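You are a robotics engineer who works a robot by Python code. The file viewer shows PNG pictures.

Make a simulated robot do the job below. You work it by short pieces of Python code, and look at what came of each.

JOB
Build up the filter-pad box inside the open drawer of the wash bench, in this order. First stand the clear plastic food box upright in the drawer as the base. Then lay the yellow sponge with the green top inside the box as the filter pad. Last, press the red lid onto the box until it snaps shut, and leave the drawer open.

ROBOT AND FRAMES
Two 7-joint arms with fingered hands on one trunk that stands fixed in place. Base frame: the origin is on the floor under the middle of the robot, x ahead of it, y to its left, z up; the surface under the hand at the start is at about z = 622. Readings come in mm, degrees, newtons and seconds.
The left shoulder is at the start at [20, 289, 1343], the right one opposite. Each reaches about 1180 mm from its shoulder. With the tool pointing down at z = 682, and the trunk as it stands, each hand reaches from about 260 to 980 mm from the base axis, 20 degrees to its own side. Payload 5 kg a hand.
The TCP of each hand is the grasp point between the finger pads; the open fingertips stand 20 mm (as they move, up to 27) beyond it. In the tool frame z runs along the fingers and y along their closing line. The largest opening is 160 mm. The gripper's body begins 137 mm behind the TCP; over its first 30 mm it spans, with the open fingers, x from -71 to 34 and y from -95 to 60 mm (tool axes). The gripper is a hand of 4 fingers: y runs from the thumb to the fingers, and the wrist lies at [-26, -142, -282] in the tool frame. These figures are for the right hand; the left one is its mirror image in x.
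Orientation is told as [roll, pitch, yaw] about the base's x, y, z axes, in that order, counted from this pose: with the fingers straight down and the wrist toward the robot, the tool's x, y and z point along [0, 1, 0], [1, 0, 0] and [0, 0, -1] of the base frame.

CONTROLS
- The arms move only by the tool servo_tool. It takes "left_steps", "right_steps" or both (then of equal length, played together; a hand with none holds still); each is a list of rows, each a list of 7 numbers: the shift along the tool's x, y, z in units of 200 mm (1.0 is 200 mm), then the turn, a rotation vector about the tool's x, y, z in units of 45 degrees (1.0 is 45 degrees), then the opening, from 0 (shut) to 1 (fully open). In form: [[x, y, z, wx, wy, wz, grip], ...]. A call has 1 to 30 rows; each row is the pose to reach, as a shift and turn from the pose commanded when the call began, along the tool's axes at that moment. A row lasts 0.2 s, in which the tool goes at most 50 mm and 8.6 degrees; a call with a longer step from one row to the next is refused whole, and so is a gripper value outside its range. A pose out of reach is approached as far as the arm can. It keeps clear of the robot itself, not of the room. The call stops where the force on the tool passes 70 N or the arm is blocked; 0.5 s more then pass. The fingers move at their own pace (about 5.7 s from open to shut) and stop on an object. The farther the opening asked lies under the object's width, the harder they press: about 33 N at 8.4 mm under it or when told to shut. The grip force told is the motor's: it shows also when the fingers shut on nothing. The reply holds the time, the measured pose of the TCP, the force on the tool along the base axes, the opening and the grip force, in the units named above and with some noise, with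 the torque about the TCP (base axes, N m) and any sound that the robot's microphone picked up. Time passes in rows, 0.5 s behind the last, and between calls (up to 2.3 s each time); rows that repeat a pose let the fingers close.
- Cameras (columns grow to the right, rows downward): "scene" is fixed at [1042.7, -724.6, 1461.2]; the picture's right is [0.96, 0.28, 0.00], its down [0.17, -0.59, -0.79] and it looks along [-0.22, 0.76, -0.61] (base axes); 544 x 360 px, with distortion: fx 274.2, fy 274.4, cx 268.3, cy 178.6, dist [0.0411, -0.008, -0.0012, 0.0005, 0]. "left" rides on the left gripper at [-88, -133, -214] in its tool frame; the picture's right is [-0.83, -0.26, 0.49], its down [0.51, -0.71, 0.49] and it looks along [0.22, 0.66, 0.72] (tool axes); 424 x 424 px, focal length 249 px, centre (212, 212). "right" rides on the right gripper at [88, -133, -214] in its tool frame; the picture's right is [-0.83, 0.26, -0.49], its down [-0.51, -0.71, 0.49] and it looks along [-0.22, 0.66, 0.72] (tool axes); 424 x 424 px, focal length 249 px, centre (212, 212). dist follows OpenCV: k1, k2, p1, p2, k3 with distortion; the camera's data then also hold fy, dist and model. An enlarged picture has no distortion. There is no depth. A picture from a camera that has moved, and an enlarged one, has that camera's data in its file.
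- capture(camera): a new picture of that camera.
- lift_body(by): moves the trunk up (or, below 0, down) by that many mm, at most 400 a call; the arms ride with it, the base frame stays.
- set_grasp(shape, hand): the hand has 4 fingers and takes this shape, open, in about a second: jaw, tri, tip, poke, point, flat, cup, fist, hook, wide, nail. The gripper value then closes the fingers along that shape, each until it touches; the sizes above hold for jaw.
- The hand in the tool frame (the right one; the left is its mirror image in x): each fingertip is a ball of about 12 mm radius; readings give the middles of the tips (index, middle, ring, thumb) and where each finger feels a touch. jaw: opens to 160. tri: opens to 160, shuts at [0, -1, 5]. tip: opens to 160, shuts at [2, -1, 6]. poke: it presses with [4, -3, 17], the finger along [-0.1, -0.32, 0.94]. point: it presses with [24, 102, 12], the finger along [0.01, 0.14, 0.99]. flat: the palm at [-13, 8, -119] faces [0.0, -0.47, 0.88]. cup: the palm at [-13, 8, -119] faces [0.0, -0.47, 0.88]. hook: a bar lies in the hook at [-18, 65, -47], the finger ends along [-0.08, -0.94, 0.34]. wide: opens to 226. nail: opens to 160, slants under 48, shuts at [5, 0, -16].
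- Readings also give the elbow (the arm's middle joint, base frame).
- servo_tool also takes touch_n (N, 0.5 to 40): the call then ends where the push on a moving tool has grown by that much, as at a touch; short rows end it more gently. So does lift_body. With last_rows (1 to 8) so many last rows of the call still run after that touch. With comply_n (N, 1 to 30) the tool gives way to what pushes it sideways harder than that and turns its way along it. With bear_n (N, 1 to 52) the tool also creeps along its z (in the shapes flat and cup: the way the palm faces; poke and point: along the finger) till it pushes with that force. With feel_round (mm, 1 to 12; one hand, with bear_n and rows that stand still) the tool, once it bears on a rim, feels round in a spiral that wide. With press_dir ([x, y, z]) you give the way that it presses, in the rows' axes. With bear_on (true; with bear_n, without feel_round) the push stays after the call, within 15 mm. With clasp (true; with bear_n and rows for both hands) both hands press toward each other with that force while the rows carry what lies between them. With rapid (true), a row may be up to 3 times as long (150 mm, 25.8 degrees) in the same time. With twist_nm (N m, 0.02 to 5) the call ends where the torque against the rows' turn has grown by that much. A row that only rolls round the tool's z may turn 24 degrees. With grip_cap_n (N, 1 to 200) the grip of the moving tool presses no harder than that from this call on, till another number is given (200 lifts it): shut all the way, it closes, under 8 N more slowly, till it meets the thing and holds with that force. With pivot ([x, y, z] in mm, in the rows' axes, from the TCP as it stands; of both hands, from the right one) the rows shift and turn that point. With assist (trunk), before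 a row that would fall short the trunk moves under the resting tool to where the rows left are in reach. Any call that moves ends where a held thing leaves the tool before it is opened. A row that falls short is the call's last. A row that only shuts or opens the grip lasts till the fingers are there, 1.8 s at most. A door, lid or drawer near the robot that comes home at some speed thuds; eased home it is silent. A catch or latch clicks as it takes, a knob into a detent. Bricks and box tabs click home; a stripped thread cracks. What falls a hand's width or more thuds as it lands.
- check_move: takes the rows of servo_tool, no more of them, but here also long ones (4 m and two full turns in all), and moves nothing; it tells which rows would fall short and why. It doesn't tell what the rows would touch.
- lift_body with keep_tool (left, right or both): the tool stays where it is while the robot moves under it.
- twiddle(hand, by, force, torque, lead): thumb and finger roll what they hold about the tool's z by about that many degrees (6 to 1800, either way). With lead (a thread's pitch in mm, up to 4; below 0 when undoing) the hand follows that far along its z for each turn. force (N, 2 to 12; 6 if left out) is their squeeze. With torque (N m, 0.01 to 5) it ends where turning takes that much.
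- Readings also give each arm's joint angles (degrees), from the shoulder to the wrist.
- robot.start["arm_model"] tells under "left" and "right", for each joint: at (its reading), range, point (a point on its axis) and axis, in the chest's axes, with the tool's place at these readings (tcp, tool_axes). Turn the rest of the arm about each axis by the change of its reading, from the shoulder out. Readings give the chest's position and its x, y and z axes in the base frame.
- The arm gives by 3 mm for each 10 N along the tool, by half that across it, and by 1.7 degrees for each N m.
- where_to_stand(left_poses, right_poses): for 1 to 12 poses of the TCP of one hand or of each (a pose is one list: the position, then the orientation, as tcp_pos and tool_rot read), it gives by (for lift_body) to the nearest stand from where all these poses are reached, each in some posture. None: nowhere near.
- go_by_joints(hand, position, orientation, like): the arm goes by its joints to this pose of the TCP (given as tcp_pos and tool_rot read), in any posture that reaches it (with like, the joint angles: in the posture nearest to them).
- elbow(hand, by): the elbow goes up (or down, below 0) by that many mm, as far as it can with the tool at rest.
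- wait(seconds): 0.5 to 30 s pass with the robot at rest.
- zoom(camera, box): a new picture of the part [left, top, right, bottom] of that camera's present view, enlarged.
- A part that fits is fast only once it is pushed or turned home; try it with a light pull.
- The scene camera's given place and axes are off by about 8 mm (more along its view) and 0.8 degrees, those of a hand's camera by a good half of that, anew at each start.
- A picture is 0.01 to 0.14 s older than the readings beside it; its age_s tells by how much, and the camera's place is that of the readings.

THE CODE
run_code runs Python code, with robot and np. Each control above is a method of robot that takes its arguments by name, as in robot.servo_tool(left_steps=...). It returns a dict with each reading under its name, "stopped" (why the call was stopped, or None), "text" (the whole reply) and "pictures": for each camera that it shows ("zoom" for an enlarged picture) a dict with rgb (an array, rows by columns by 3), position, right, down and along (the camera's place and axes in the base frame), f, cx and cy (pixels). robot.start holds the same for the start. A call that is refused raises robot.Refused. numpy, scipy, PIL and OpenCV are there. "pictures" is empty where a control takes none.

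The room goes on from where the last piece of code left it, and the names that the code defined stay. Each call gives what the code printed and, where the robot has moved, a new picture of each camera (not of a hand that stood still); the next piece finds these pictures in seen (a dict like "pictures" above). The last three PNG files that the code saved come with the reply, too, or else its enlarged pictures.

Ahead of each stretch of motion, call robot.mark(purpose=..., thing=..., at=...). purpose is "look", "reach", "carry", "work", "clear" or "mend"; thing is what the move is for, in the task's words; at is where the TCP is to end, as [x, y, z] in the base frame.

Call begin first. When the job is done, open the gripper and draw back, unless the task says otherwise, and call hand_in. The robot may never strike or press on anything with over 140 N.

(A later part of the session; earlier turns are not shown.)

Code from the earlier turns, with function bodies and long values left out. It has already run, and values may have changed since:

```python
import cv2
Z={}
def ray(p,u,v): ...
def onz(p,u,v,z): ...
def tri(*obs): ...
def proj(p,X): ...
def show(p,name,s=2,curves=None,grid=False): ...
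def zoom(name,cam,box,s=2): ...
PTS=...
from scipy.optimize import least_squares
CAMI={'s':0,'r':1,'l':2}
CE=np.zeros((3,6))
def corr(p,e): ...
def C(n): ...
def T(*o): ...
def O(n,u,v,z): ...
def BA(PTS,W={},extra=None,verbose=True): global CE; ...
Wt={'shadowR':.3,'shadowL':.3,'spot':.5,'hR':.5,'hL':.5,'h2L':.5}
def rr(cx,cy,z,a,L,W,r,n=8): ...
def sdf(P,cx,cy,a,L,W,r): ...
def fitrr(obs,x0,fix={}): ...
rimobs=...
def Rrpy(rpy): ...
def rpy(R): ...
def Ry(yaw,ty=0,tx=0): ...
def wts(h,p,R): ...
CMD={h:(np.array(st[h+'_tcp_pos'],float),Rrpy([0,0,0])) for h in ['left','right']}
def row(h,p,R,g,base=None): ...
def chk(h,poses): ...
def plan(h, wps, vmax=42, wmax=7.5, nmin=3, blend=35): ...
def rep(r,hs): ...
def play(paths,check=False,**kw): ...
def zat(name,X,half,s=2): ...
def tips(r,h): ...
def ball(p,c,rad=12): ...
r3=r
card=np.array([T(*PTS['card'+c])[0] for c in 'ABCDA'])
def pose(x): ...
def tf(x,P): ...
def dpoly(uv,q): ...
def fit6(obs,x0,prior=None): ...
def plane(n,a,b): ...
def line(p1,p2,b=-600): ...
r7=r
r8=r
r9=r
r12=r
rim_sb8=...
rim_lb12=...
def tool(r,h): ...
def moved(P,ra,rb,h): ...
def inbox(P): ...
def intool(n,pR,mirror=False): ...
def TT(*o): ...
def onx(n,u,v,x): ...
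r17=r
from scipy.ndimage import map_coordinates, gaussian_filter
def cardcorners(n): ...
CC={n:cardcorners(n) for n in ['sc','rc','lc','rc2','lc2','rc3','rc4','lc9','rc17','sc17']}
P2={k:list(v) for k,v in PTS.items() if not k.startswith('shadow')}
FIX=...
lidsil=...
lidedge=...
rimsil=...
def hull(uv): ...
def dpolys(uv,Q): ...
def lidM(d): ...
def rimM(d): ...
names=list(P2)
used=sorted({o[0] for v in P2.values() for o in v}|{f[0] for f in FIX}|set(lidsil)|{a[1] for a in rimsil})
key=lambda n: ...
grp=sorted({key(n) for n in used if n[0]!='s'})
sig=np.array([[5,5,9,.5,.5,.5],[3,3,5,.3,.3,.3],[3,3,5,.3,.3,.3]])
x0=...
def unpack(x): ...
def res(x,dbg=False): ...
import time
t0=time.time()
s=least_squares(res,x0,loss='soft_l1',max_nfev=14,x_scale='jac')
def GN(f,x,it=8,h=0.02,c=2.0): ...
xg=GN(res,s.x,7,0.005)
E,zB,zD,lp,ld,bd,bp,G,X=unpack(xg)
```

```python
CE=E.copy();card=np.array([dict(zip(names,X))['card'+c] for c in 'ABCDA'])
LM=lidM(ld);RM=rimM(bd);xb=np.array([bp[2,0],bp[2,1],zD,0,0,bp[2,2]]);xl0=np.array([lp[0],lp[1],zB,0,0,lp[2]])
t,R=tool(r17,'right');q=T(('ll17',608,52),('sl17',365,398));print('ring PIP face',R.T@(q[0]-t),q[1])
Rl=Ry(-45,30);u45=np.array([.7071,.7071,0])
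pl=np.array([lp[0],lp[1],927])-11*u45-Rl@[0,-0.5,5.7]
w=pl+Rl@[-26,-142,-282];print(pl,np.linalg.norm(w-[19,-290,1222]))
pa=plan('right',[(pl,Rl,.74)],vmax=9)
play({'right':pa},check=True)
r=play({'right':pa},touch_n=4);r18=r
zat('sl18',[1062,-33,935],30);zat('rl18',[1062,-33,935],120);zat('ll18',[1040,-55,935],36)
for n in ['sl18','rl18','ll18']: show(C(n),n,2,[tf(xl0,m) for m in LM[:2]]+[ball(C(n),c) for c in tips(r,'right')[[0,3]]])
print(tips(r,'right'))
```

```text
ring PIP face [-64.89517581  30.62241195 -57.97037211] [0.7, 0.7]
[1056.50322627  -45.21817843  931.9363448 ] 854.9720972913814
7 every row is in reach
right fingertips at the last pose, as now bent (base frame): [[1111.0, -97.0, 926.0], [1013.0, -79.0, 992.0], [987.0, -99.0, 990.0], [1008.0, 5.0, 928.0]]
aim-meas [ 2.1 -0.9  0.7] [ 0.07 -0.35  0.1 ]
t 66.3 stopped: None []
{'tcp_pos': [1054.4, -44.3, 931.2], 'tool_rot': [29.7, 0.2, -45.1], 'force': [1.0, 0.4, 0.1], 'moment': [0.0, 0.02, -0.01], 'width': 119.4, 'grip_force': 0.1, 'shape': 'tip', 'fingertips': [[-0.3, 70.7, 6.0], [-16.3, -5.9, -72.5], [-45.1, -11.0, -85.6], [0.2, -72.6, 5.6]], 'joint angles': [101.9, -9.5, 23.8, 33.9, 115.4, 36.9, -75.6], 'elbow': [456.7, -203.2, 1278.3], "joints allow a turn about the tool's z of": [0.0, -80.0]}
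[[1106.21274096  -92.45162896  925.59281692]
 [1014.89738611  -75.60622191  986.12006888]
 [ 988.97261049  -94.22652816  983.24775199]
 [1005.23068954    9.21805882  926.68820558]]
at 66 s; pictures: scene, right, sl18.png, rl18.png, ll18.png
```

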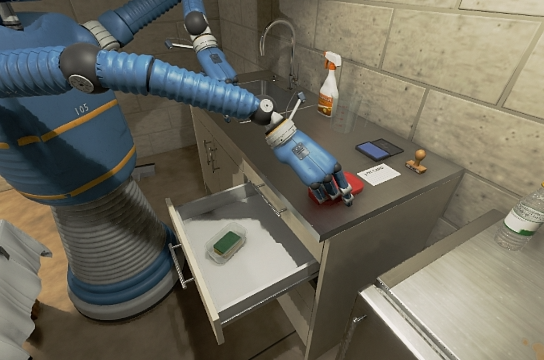

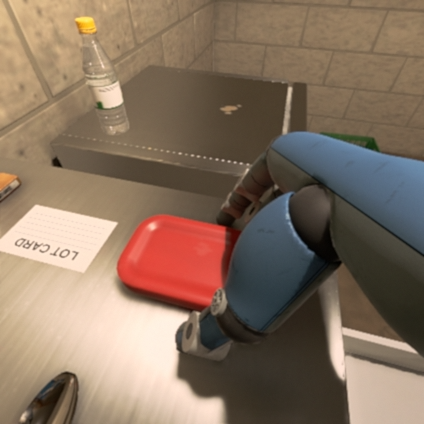

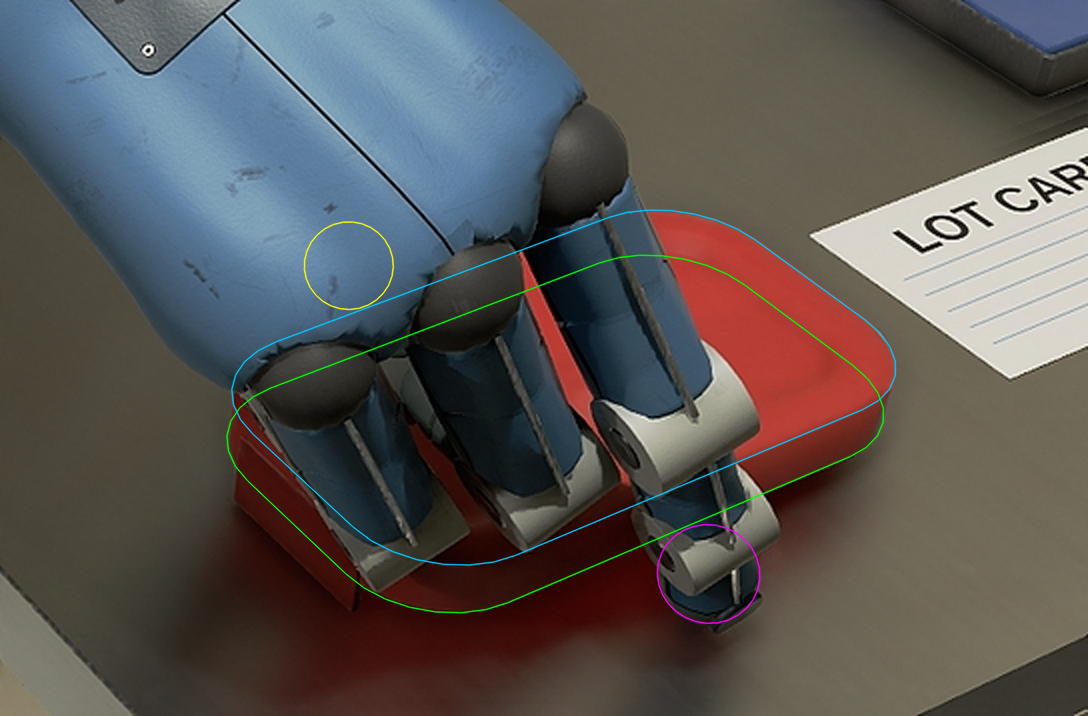

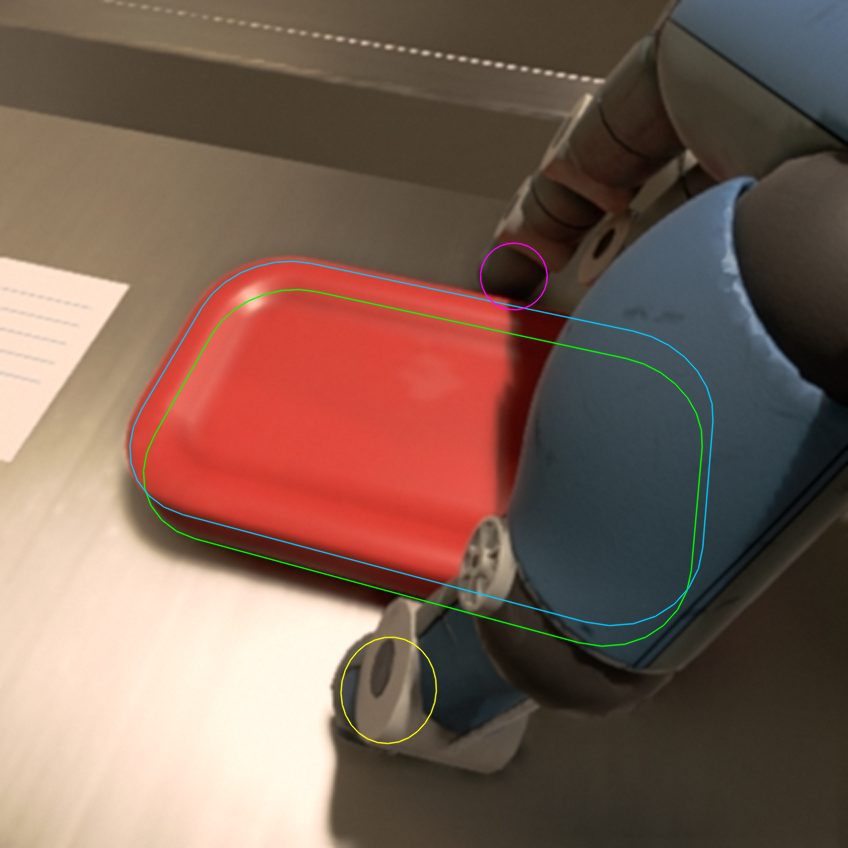

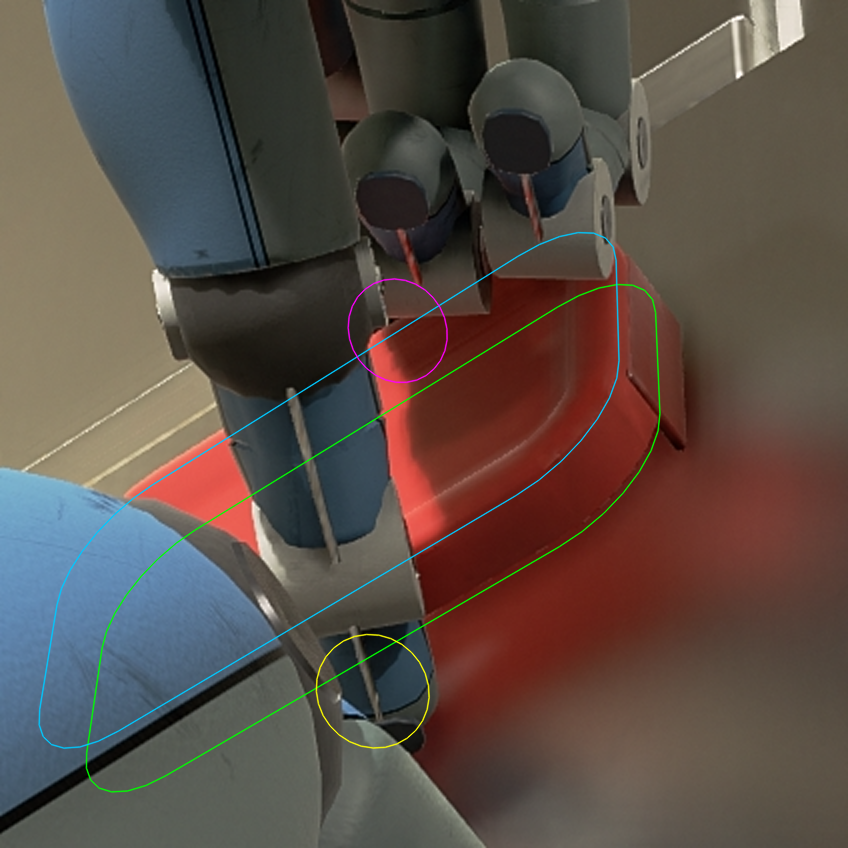

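```python
pl2=pl+np.array([1.5,-1.5,0.8])
r=play({'right':[(pl2,Rl,.7),(pl2,Rl,.5),(pl2,Rl,.5)]},grip_cap_n=13);r19=r
print(tips(r,'right'))
zat('rl19',[1062,-33,935],120,0);zat('sl19',[1062,-33,935],30,0)
if 86<r['right_width']<100 and r['right_grip_force']>6:
    robot.mark(purpose="carry",thing="red lid",at=[709,-138,682])
    pa=plan('right',[(pl2+[-8,-4,35],Rl,.5)],vmax=12)
    r=play({'right':pa});r20=r
    zat('sl20',[1054,-37,965],30);zat('rl20',[1054,-37,970],120);zat('ll20',[1040,-55,965],36)
    for n in ['sl20','rl20','ll20']: show(C(n),n,2,[moved(tf(xl0,m),r19,r20,'right') for m in LM[:2]])
else: show(Z['rl19'],'rl19');show(Z['sl19'],'sl19')
```

```text
aim-meas [ 2.   1.1 -1.9] [ 0.21 -0.5   0.1 ]
t 68.9 stopped: None []
{'tcp_pos': [1056.0, -47.8, 934.6], 'tool_rot': [29.5, 0.2, -45.1], 'force': [-0.2, 0.2, 0.1], 'mean force': [-0.28, 0.12, 0.26], 'moment': [-0.01, 0.01, 0.01], 'width': 90.3, 'grip_force': 13.2, 'shape': 'tip', 'fingertips': [[-0.4, 56.3, 6.1], [-14.8, -4.1, -92.0], [-44.2, -7.9, -102.7], [-0.2, -62.4, 4.8]], 'touch': [[0.3, 46.6, 5.3], None, None, [0.0, -50.7, 5.0]], 'joint angles': [101.8, -9.3, 24.0, 33.5, 115.4, 37.1, -76.1], 'elbow': [456.8, -203.0, 1285.4], "joints allow a turn about the tool's z of": [0.0, -80.0]}
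[[1097.60785708  -85.79113381  928.8973707 ]
 [1012.07107322  -86.14638493 1007.39872358]
 [ 987.51853434 -105.22329454 1002.2475728 ]
 [1013.49429996   -2.0437407   930.54165065]]
aim-meas [ 2.6  1.5 -1.3] [ 0.21 -0.5   0.1 ]
t 70.4 stopped: None []
{'tcp_pos': [1047.4, -52.2, 969.0], 'tool_rot': [29.5, 0.2, -45.1], 'force': [1.0, -0.1, -1.4], 'moment': [0.03, -0.03, 0.0], 'width': 90.3, 'grip_force': 13.2, 'shape': 'tip', 'fingertips': [[-0.4, 56.3, 6.1], [-14.8, -4.1, -92.0], [-44.2, -7.9, -102.7], [-0.2, -62.4, 4.8]], 'touch': [[0.7, 47.5, 5.9], None, None, [0.3, -51.4, 5.5]], 'joint angles': [107.3, -8.8, 21.9, 39.7, 117.9, 36.3, -74.9], 'elbow': [449.9, -210.0, 1325.1], "joints allow a turn about the tool's z of": [10.0, -90.0]}
at 70 s; pictures: scene, right, sl20.png, rl20.png, ll20.png
```

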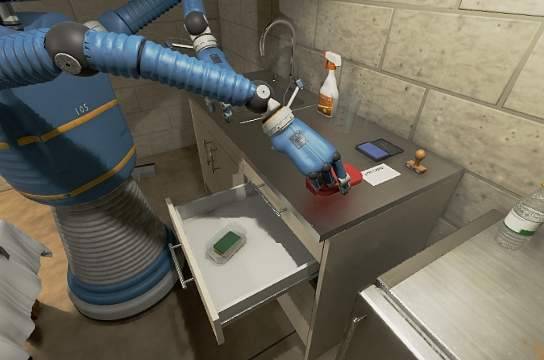

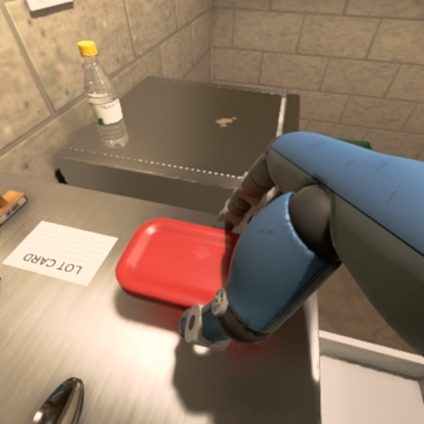

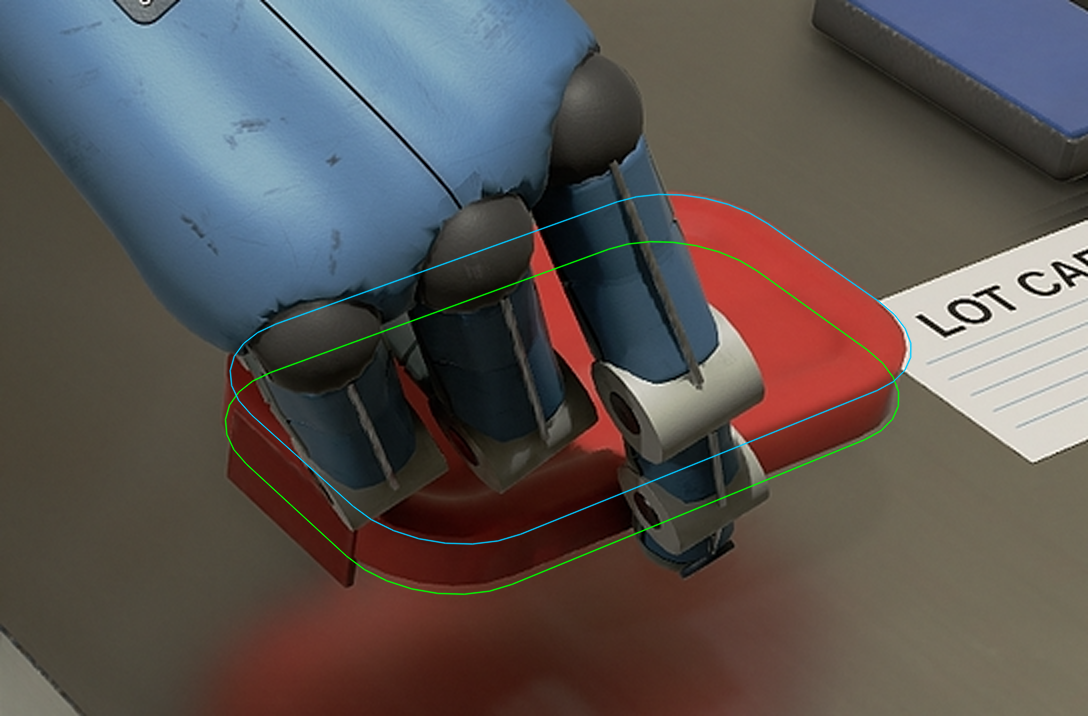

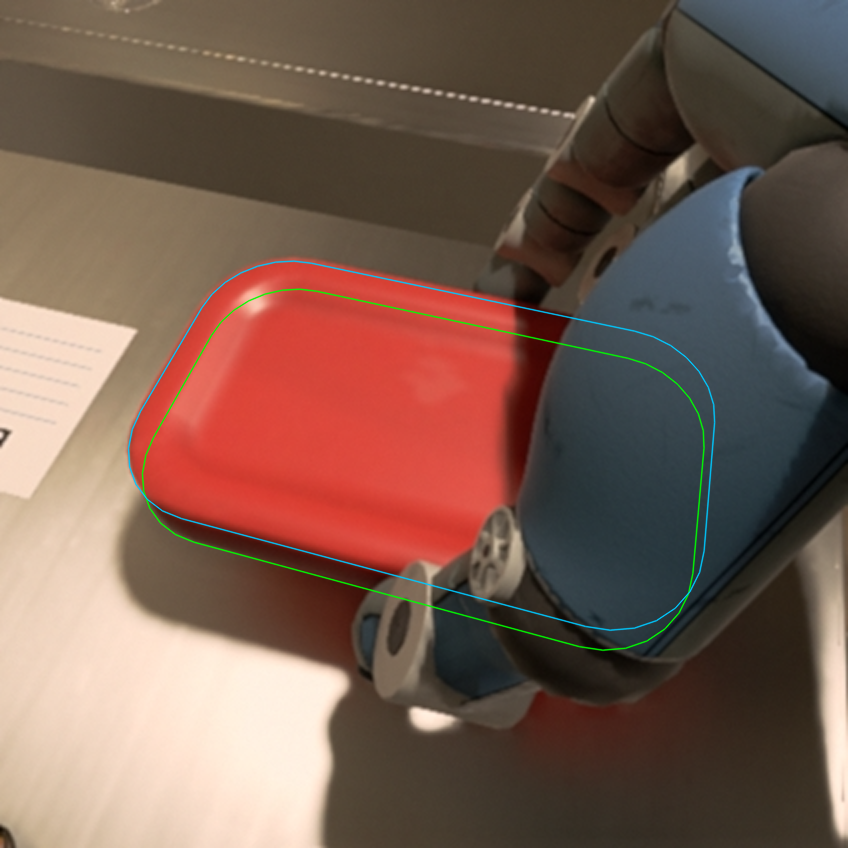

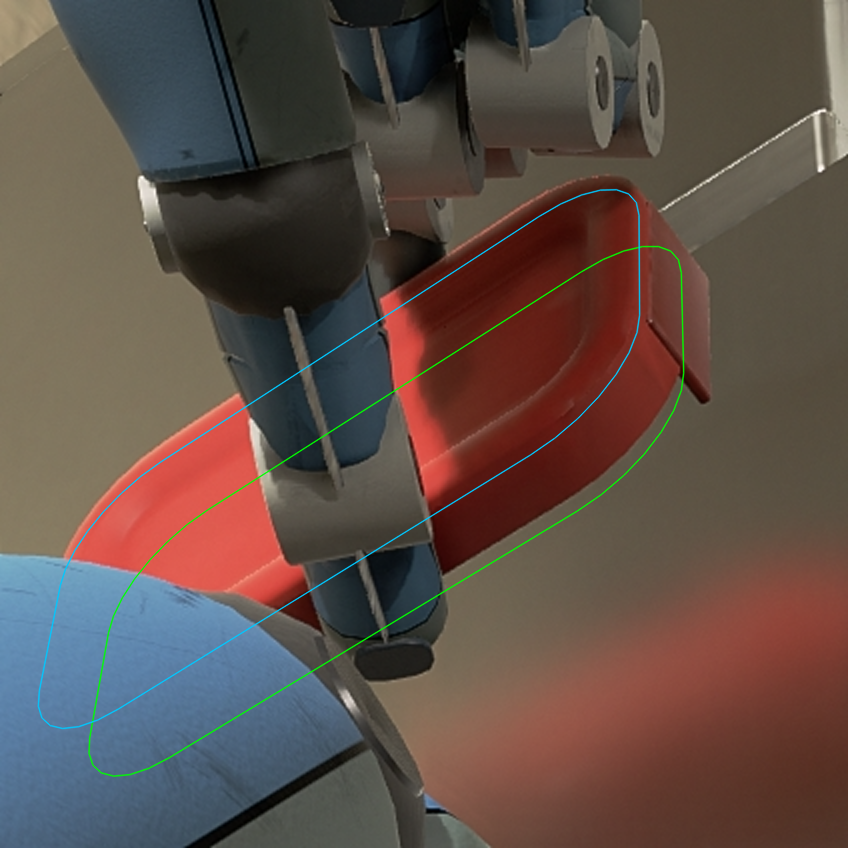

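```python
D=dict(zip(names,X));t0_,R0_=pose(xl0)
TAB={k:(D['tab'+k]-t0_)@R0_ for k in ['TL','TR','BL','BR']};print(TAB)
LA=np.vstack(LM);RA=np.vstack(RM)
def fitlid(sil,pts,x0):
    def f(x):
        R=[dpolys(hull(proj(C(n),tf(x,LA))),np.array(Q)/2)*(0.6 if n[0]=='r' else 1) for n,Q in sil.items()]
        R+=[proj(C(n),tf(x,TAB[k][None]))[0]-[u/2,v/2] for n,k,u,v in pts]
        return np.concatenate(R)
    x=GN(f,x0,8);print(x.round(1),f(x).round(1));return x
xl20=fitlid({'sl20':[(680,194),(740,205),(820,258),(895,314),(907,345),(880,424),(800,460),(600,539),(510,577),(440,584),(380,571)],
'll20':[(66,553),(110,484),(170,438),(235,398),(400,287),(480,235),(560,188),(610,177),(660,415),(590,483),(500,537),(445,570)],
'rl20':[(128,445),(200,310),(240,268),(290,258),(400,277),(560,311)]},
[('sl20','BL',227,476),('sl20','BR',351,586),('sl20','TR',357,529),('sl20','TL',232,413),('ll20','TL',649,321),('ll20','BL',707,402)],xl0+[-8,-4,35,0,0,0])
def inlid(x,P): t,R=pose(x);return ((np.array(P)-t)@R).round(1)
print('tips in lid: at grip',inlid(xl0,tips(r19,'right')[[0,3]]),'now',inlid(xl20,tips(r20,'right')[[0,3]]))
for n in ['sl19','rl19']: show(C(n),n,2,[tf(xl0,m) for m in LM[:2]])
zat('ll21',[1040,-55,965],36,0);show(C('ll21'),'ll21',2,[tf(xl20,m) for m in LM[:2]]+[ball(C('ll21'),c) for c in tips(r20,'right')[[0,3]]])
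```

```text
{'TL': array([-83.75816489,  23.89870975,  21.0333568 ]), 'TR': array([-84.15773728, -24.43855538,  21.63872671]), 'BL': array([-84.08220579,  23.89836466,   0.59104908]), 'BR': array([-84.15096849, -25.1422462 ,   0.79745061])}
rms 1.1689910899152445
[1056.   -40.8  946.6    0.5    0.2   45. ] [ 2.8  0.3  0.3 -0.5 -0.1 -0.4 -0.2  0.6 -0.1  1.6  1.1  0.4 -0.6 -0.5  0.7 -0.4 -0.2  0.7  1.1 -0.9 -0.   1.   1.3 -0.9 -0.2 -0.8  0.2  0.1  0.3  1.   0.5
 -1.4  1.4 -0.5 -4.3  2.6 -0.4 -0.7  1.4  0.1 -1.2]
tips in lid: at grip [[-13.5 -58.2  19.3]
 [-13.7  60.5  20.9]] now [[-11.7 -58.1  17.2]
 [-12.   60.6  17.8]]
at 70 s; pictures: sl19.png, rl19.png, ll21.png
```

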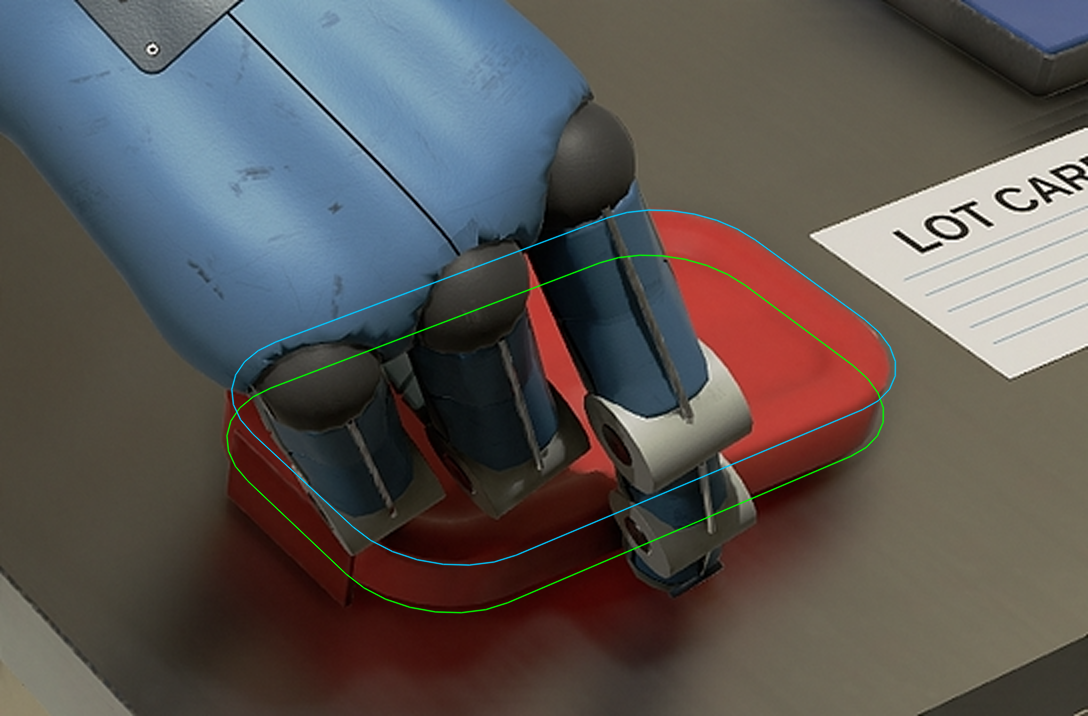

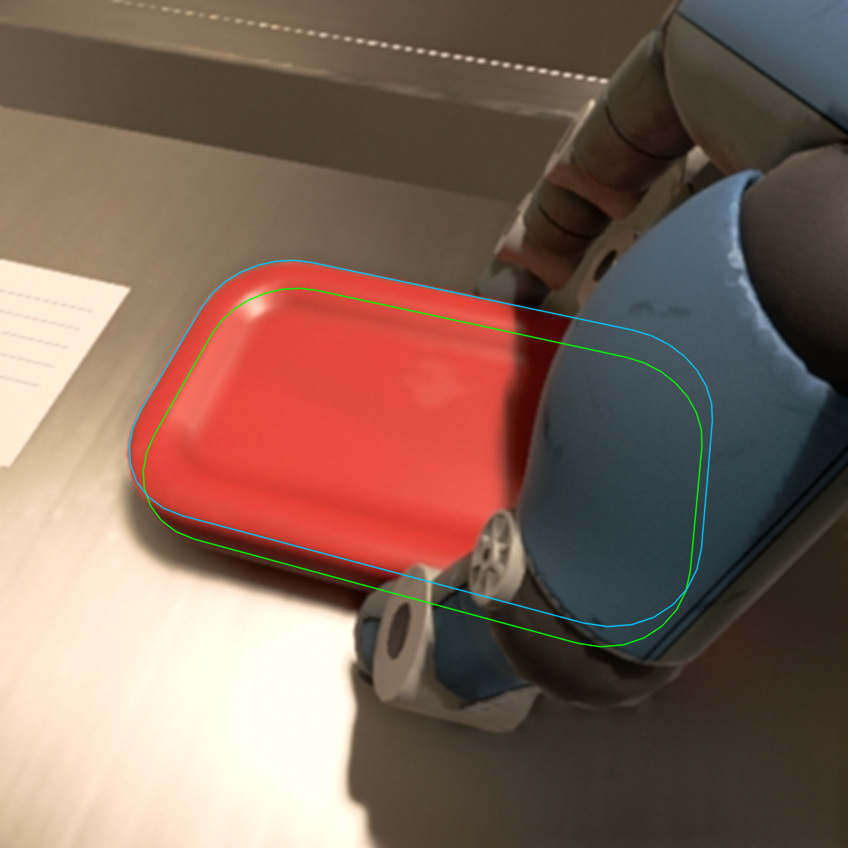

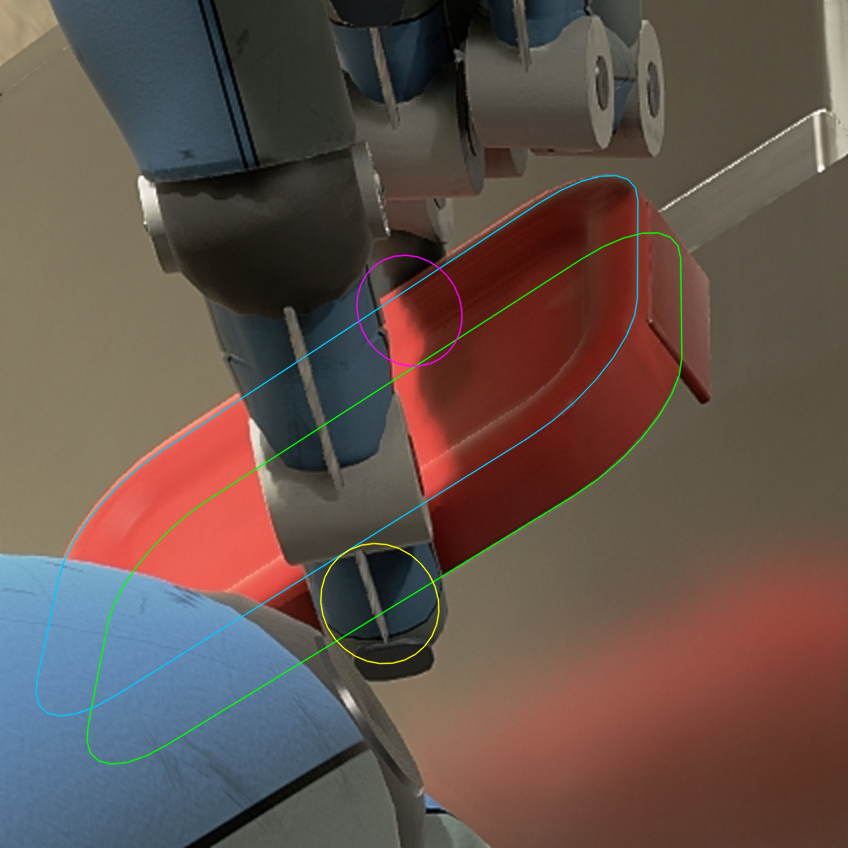

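```python
def cmd_for(xnow,xtar,base=None):
    p,R=base or CMD['right'];t0,Ra=pose(xnow);t1,Rb_=pose(xtar);dR=Rb_@Ra.T
    return t1+dR@(p-t0),dR@R
xt=np.array([xb[0],xb[1],696,0,0,xb[5]])
ph,Rh=cmd_for(xl20,xt);print(ph,rpy(Rh))
pa=plan('right',[([745,-128,978],Ry(-27,30),.5),([ph[0]+2,ph[1],850],Rh,.5),(ph,Rh,.5)],vmax=32,blend=40)
play({'right':pa+[(ph-[0,0,40],Rh,.5)]},check=True)
r=play({'right':pa});r22=r
zat('sl22',[714,-125,690],30);zat('rl22',[714,-125,695],120);zat('ll22',[714,-125,690],42);
```

```text
[ 712.32157079 -136.35697052  717.14474187] [ 30.23860198  -0.48388485 -21.58393775]
22 every row is in reach
right fingertips at the last pose, as now bent (base frame): [[764.0, -156.0, 673.0], [685.0, -191.0, 750.0], [671.0, -220.0, 744.0], [654.0, -113.0, 673.0]]
aim-meas [ 1.6  3.4 -1.9] [-0.42 -0.36 -0.59]
t 75.4 stopped: None []
{'tcp_pos': [710.7, -139.8, 719.0], 'tool_rot': [30.5, 0.0, -21.0], 'force': [0.0, -0.2, 0.6], 'moment': [0.0, -0.02, 0.0], 'width': 90.2, 'grip_force': 13.5, 'shape': 'tip', 'fingertips': [[-0.4, 56.3, 6.1], [-14.8, -4.1, -92.0], [-44.2, -7.9, -102.7], [-0.2, -62.4, 4.8]], 'touch': [[0.3, 46.6, 5.8], None, None, [0.0, -50.7, 5.1]], 'joint angles': [110.5, -23.7, -14.2, 108.0, 164.4, -46.8, -105.9], 'elbow': [418.3, -117.7, 1334.8], "joints allow a turn about the tool's z of": [0.0, -140.0]}
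at 75 s; pictures: scene, right, sl22.png, rl22.png, ll22.png
```

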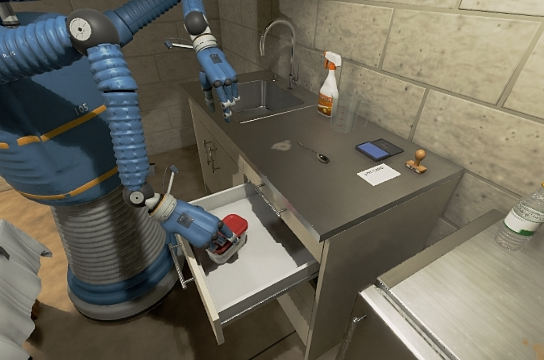

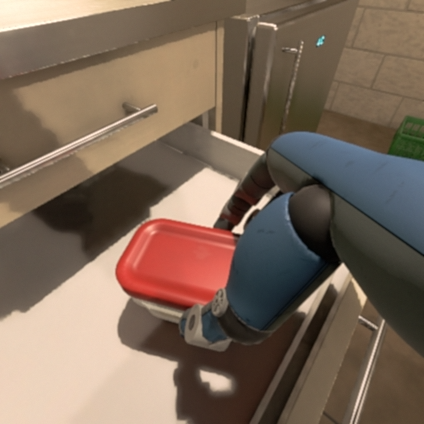

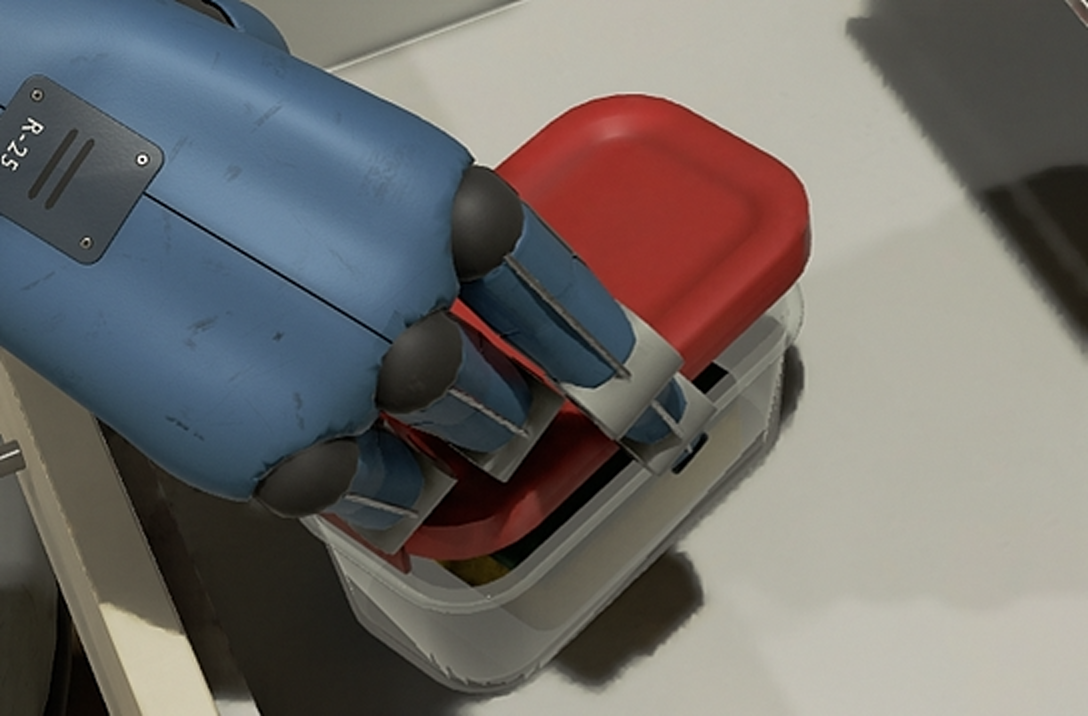

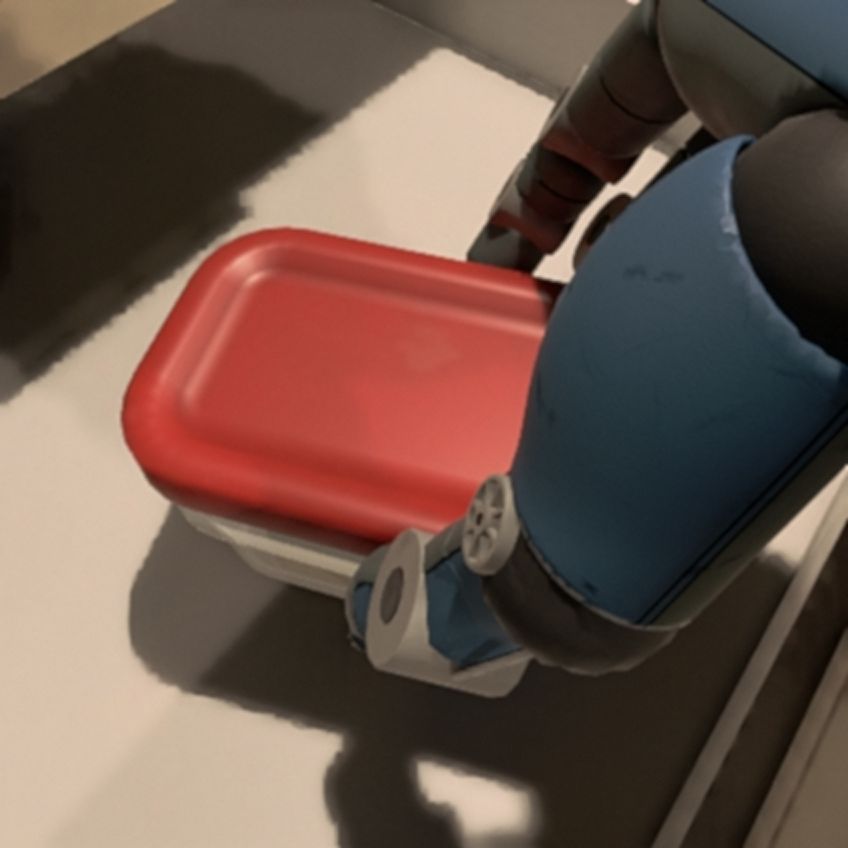

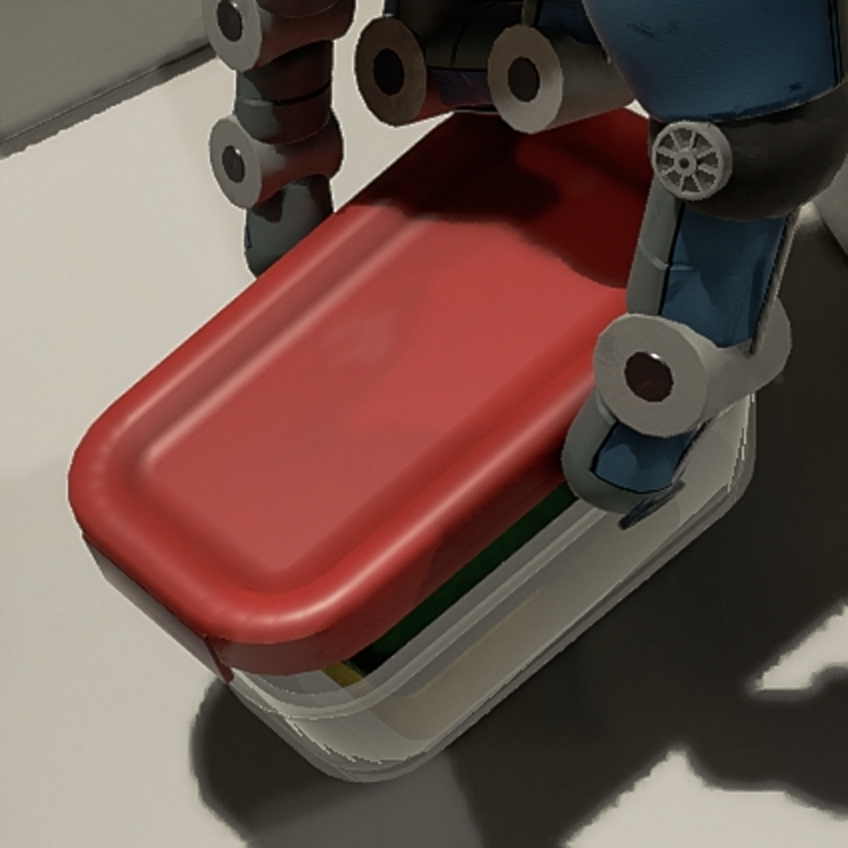

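```python
TAB['FTL']=np.array([84.1,24.4,21.3]);TAB['FBL']=np.array([84.1,24.4,.5]);TAB['FTR']=np.array([84.1,-24.4,21.3])
def fitrel(sil,pts,rims,x0,inhand=None):
    def cams(x): return lambda n: corr(Z[n],CE[CAMI[n[0]]]+{'s':np.zeros(6),'r':x[6:12],'l':x[12:18]}[n[0]])
    def f(x):
        c=cams(x);R=[x[6:]/np.tile([.8,.8,.8,.12,.12,.12],2)]
        R+=[dpolys(hull(proj(c(n),tf(x,LA))),np.array(Q)/2) for n,Q in sil.items()]
        R+=[(proj(c(n),tf(x,TAB[k][None]))[0]-[u/2,v/2])*.6 for n,k,u,v in pts]
        R+=[dpolys(hull(proj(c(n),tf(xb,RA))),np.array(Q)/2) for n,Q in rims.items()]
        return np.concatenate(R)
    x=GN(f,np.r_[x0,np.zeros(12)],8);print(x.round(2),f(x)[12:].round(1));print('lid in box',inbox(x[:3]),'yaw',x[5]-xb[5]);return x[:6],cams(x)
xl22,c=fitrel({'sl22':[(510,155),(570,110),(630,94),(680,104),(740,137),(790,169),(809,205),(810,255),(780,300),(720,353),(590,477),(510,542),(450,561)],
'll22':[(430,134),(350,202),(230,303),(130,390),(85,437),(68,490),(260,676),(310,670),(360,650),(450,576),(540,501)],
'rl22':[(122,415),(150,345),(200,268),(240,236),(285,227),(400,248),(545,280)]},
[('ll22','FTL',208,636),('ll22','FBL',228,682),('sl22','BR',408,574),('ll22','FTR',83,533)],
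{'sl22':[(804,305),(790,338),(760,368),(600,521),(520,592),(470,610),(420,602),(360,565),(310,527)],'ll22':[(270,715),(320,718),(370,703),(450,638),(550,557)],'rl22':[(182,515),(210,535)]},xt)
print(inlid(xl22,tips(r22,'right')[[0,3]]))
print('predicted',moved(xl20[None,:3],r20,r22,'right'))
for n in ['sl22','ll22','rl22']: show(c(n),n,2,[tf(xl22,m) for m in LM[:2]]+[tf(xb,RM[0])])
```

```text
rms 0.9222846439806605
[ 713.92 -123.87  696.81    0.18   -0.48   68.53    0.13   -0.14    0.37    0.03    0.03    0.     -0.14    0.45   -0.25   -0.1    -0.02    0.01] [-0.5  0.4  0.5 -0.4 -1.  -0.4 -0.2  0.1 -0.6  0.4 -1.   0.9  0.3  0.3  0.2 -0.2  0.5  1.1  0.2 -0.5  1.  -0.2 -0.2 -0.4  0.9 -0.5  0.5 -0.1 -0.1 -0.7 -0.2
 -0.8  0.6  0.1 -0.1 -0.6 -0.   0.5  0.3 -0.1  2.8  3.   1.4  1.8  1.9  2.8  1.3  1.6 -1.4  0.3  0.6  1.5  0.3 -1.4 -0.5]
lid in box [ 0.8  0.5 74.2] yaw 0.12489597583567047
[[-12.7 -59.1  17. ]
 [-14.1  59.6  17.9]]
predicted [[ 714.12987551 -125.51554116  696.81097191]]
at 75 s; pictures: sl22.png, ll22.png, rl22.png
```

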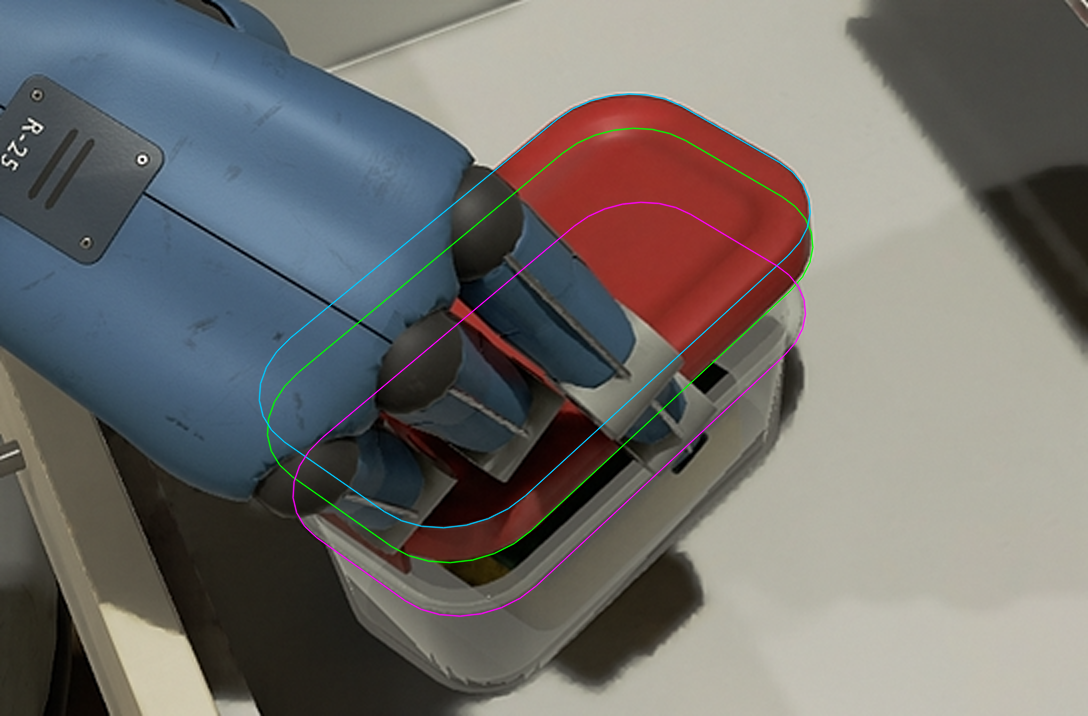

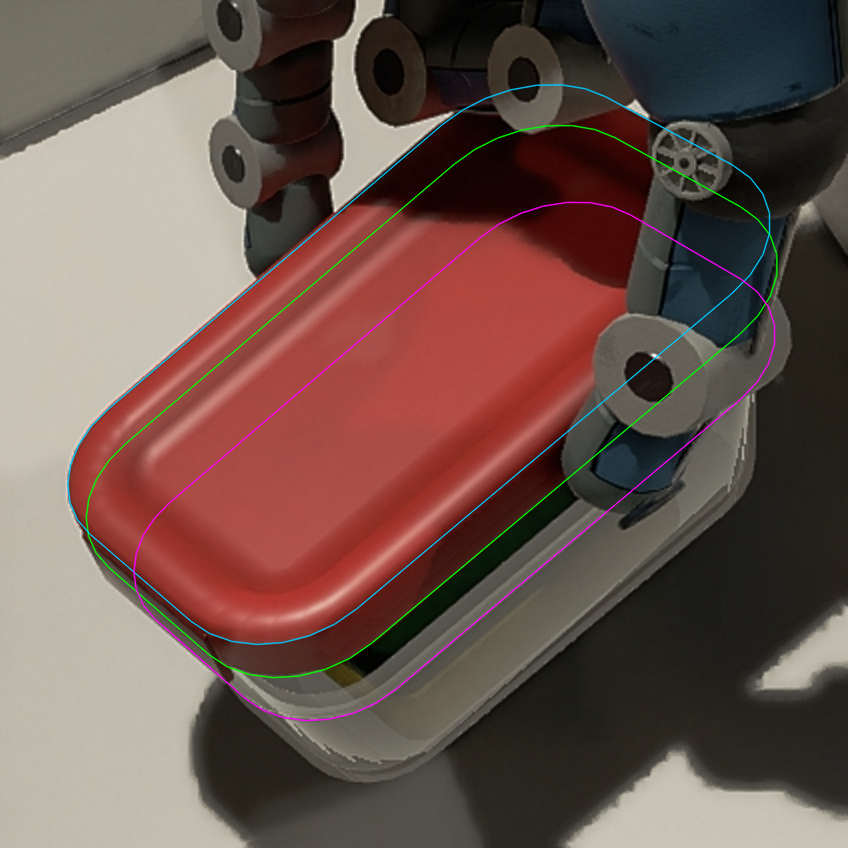

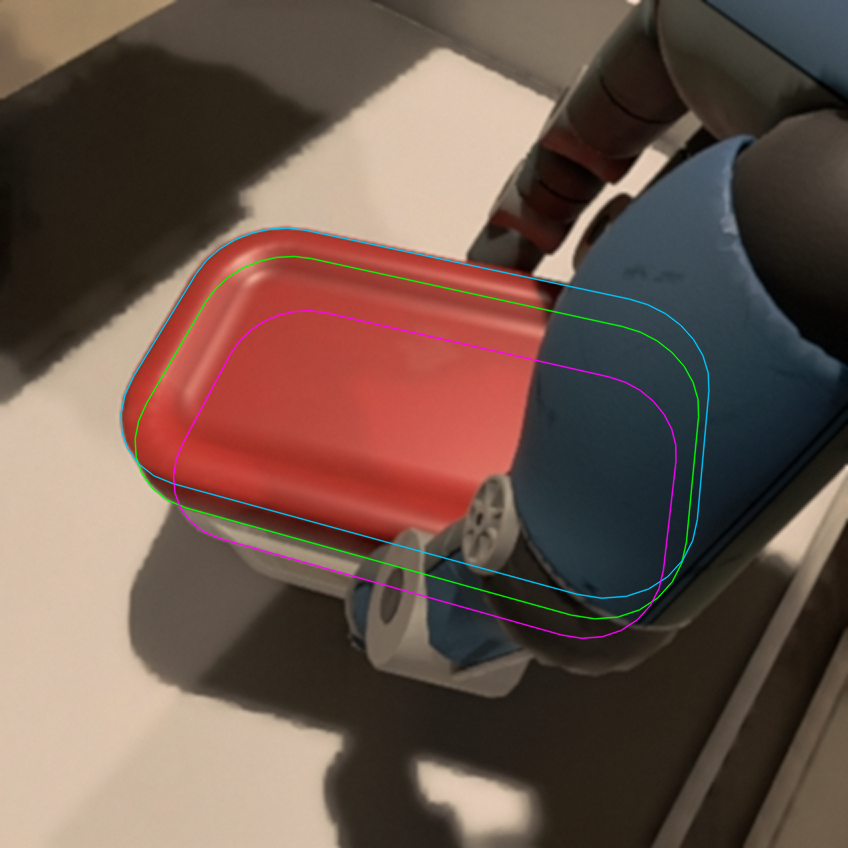

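```python
ub=pose(xb)[1][:,0];vb=pose(xb)[1][:,1]
p1=ph-0.5*ub-0.3*vb
dz=[3,7,11,14,17,20,22,24,26,28,30,32,34,36,38,40]
r=play({'right':[(p1-[0,0,d],Rh,.5) for d in dz]},touch_n=3);r23=r
print(r['text'].split('\n')[0:2], r['text'].split('\n')[-3:])
zat('sl23',[714,-125,670],30);zat('rl23',[714,-125,675],120);zat('ll23',[714,-125,670],42);
```

```text
aim-meas [  2.2   5.  -17.6] [-0.48 -1.08 -1.08]
t 78.2 stopped: stopped in row 12 (right hand): the force on the tool changed by as much as was asked; the commanded pose now lies on the row's line, as far along as the tool got []
{'tcp_pos': [710.2, -141.9, 694.7], 'tool_rot': [30.3, 0.7, -20.5], 'force': [0.1, -0.3, 1.9], 'moment': [-0.02, 0.01, -0.02], 'width': 90.2, 'grip_force': 13.0, 'shape': 'tip', 'fingertips': [[-0.4, 56.3, 6.1], [-14.8, -4.1, -92.0], [-44.2, -7.9, -102.7], [-0.2, -62.4, 4.8]], 'touch': [[0.2, 47.1, 5.8], None, None, [0.7, -51.5, 4.4]], 'joint angles': [107.3, -23.6, -15.4, 105.5, 164.0, -47.1, -105.3], 'elbow': [424.7, -117.8, 1313.2], "joints allow a turn about the tool's z of": [0.0, -150.0]}
['time_s: 78.2', 'left_tcp_pos: [589.7, 190.9, 1021.9]'] ['chest position: [9.6, 2.7, 1221.1]', 'chest axes: [[1.0, 0.0, -0.0074], [0.0, 1.0, -0.0019], [0.0074, 0.0019, 1.0]]', "stopped in row 12 (right hand): the force on the tool changed by as much as was asked; the commanded pose now lies on the row's line, as far along as the tool got"]
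at 78 s; pictures: scene, right, sl23.png, rl23.png, ll23.png
```

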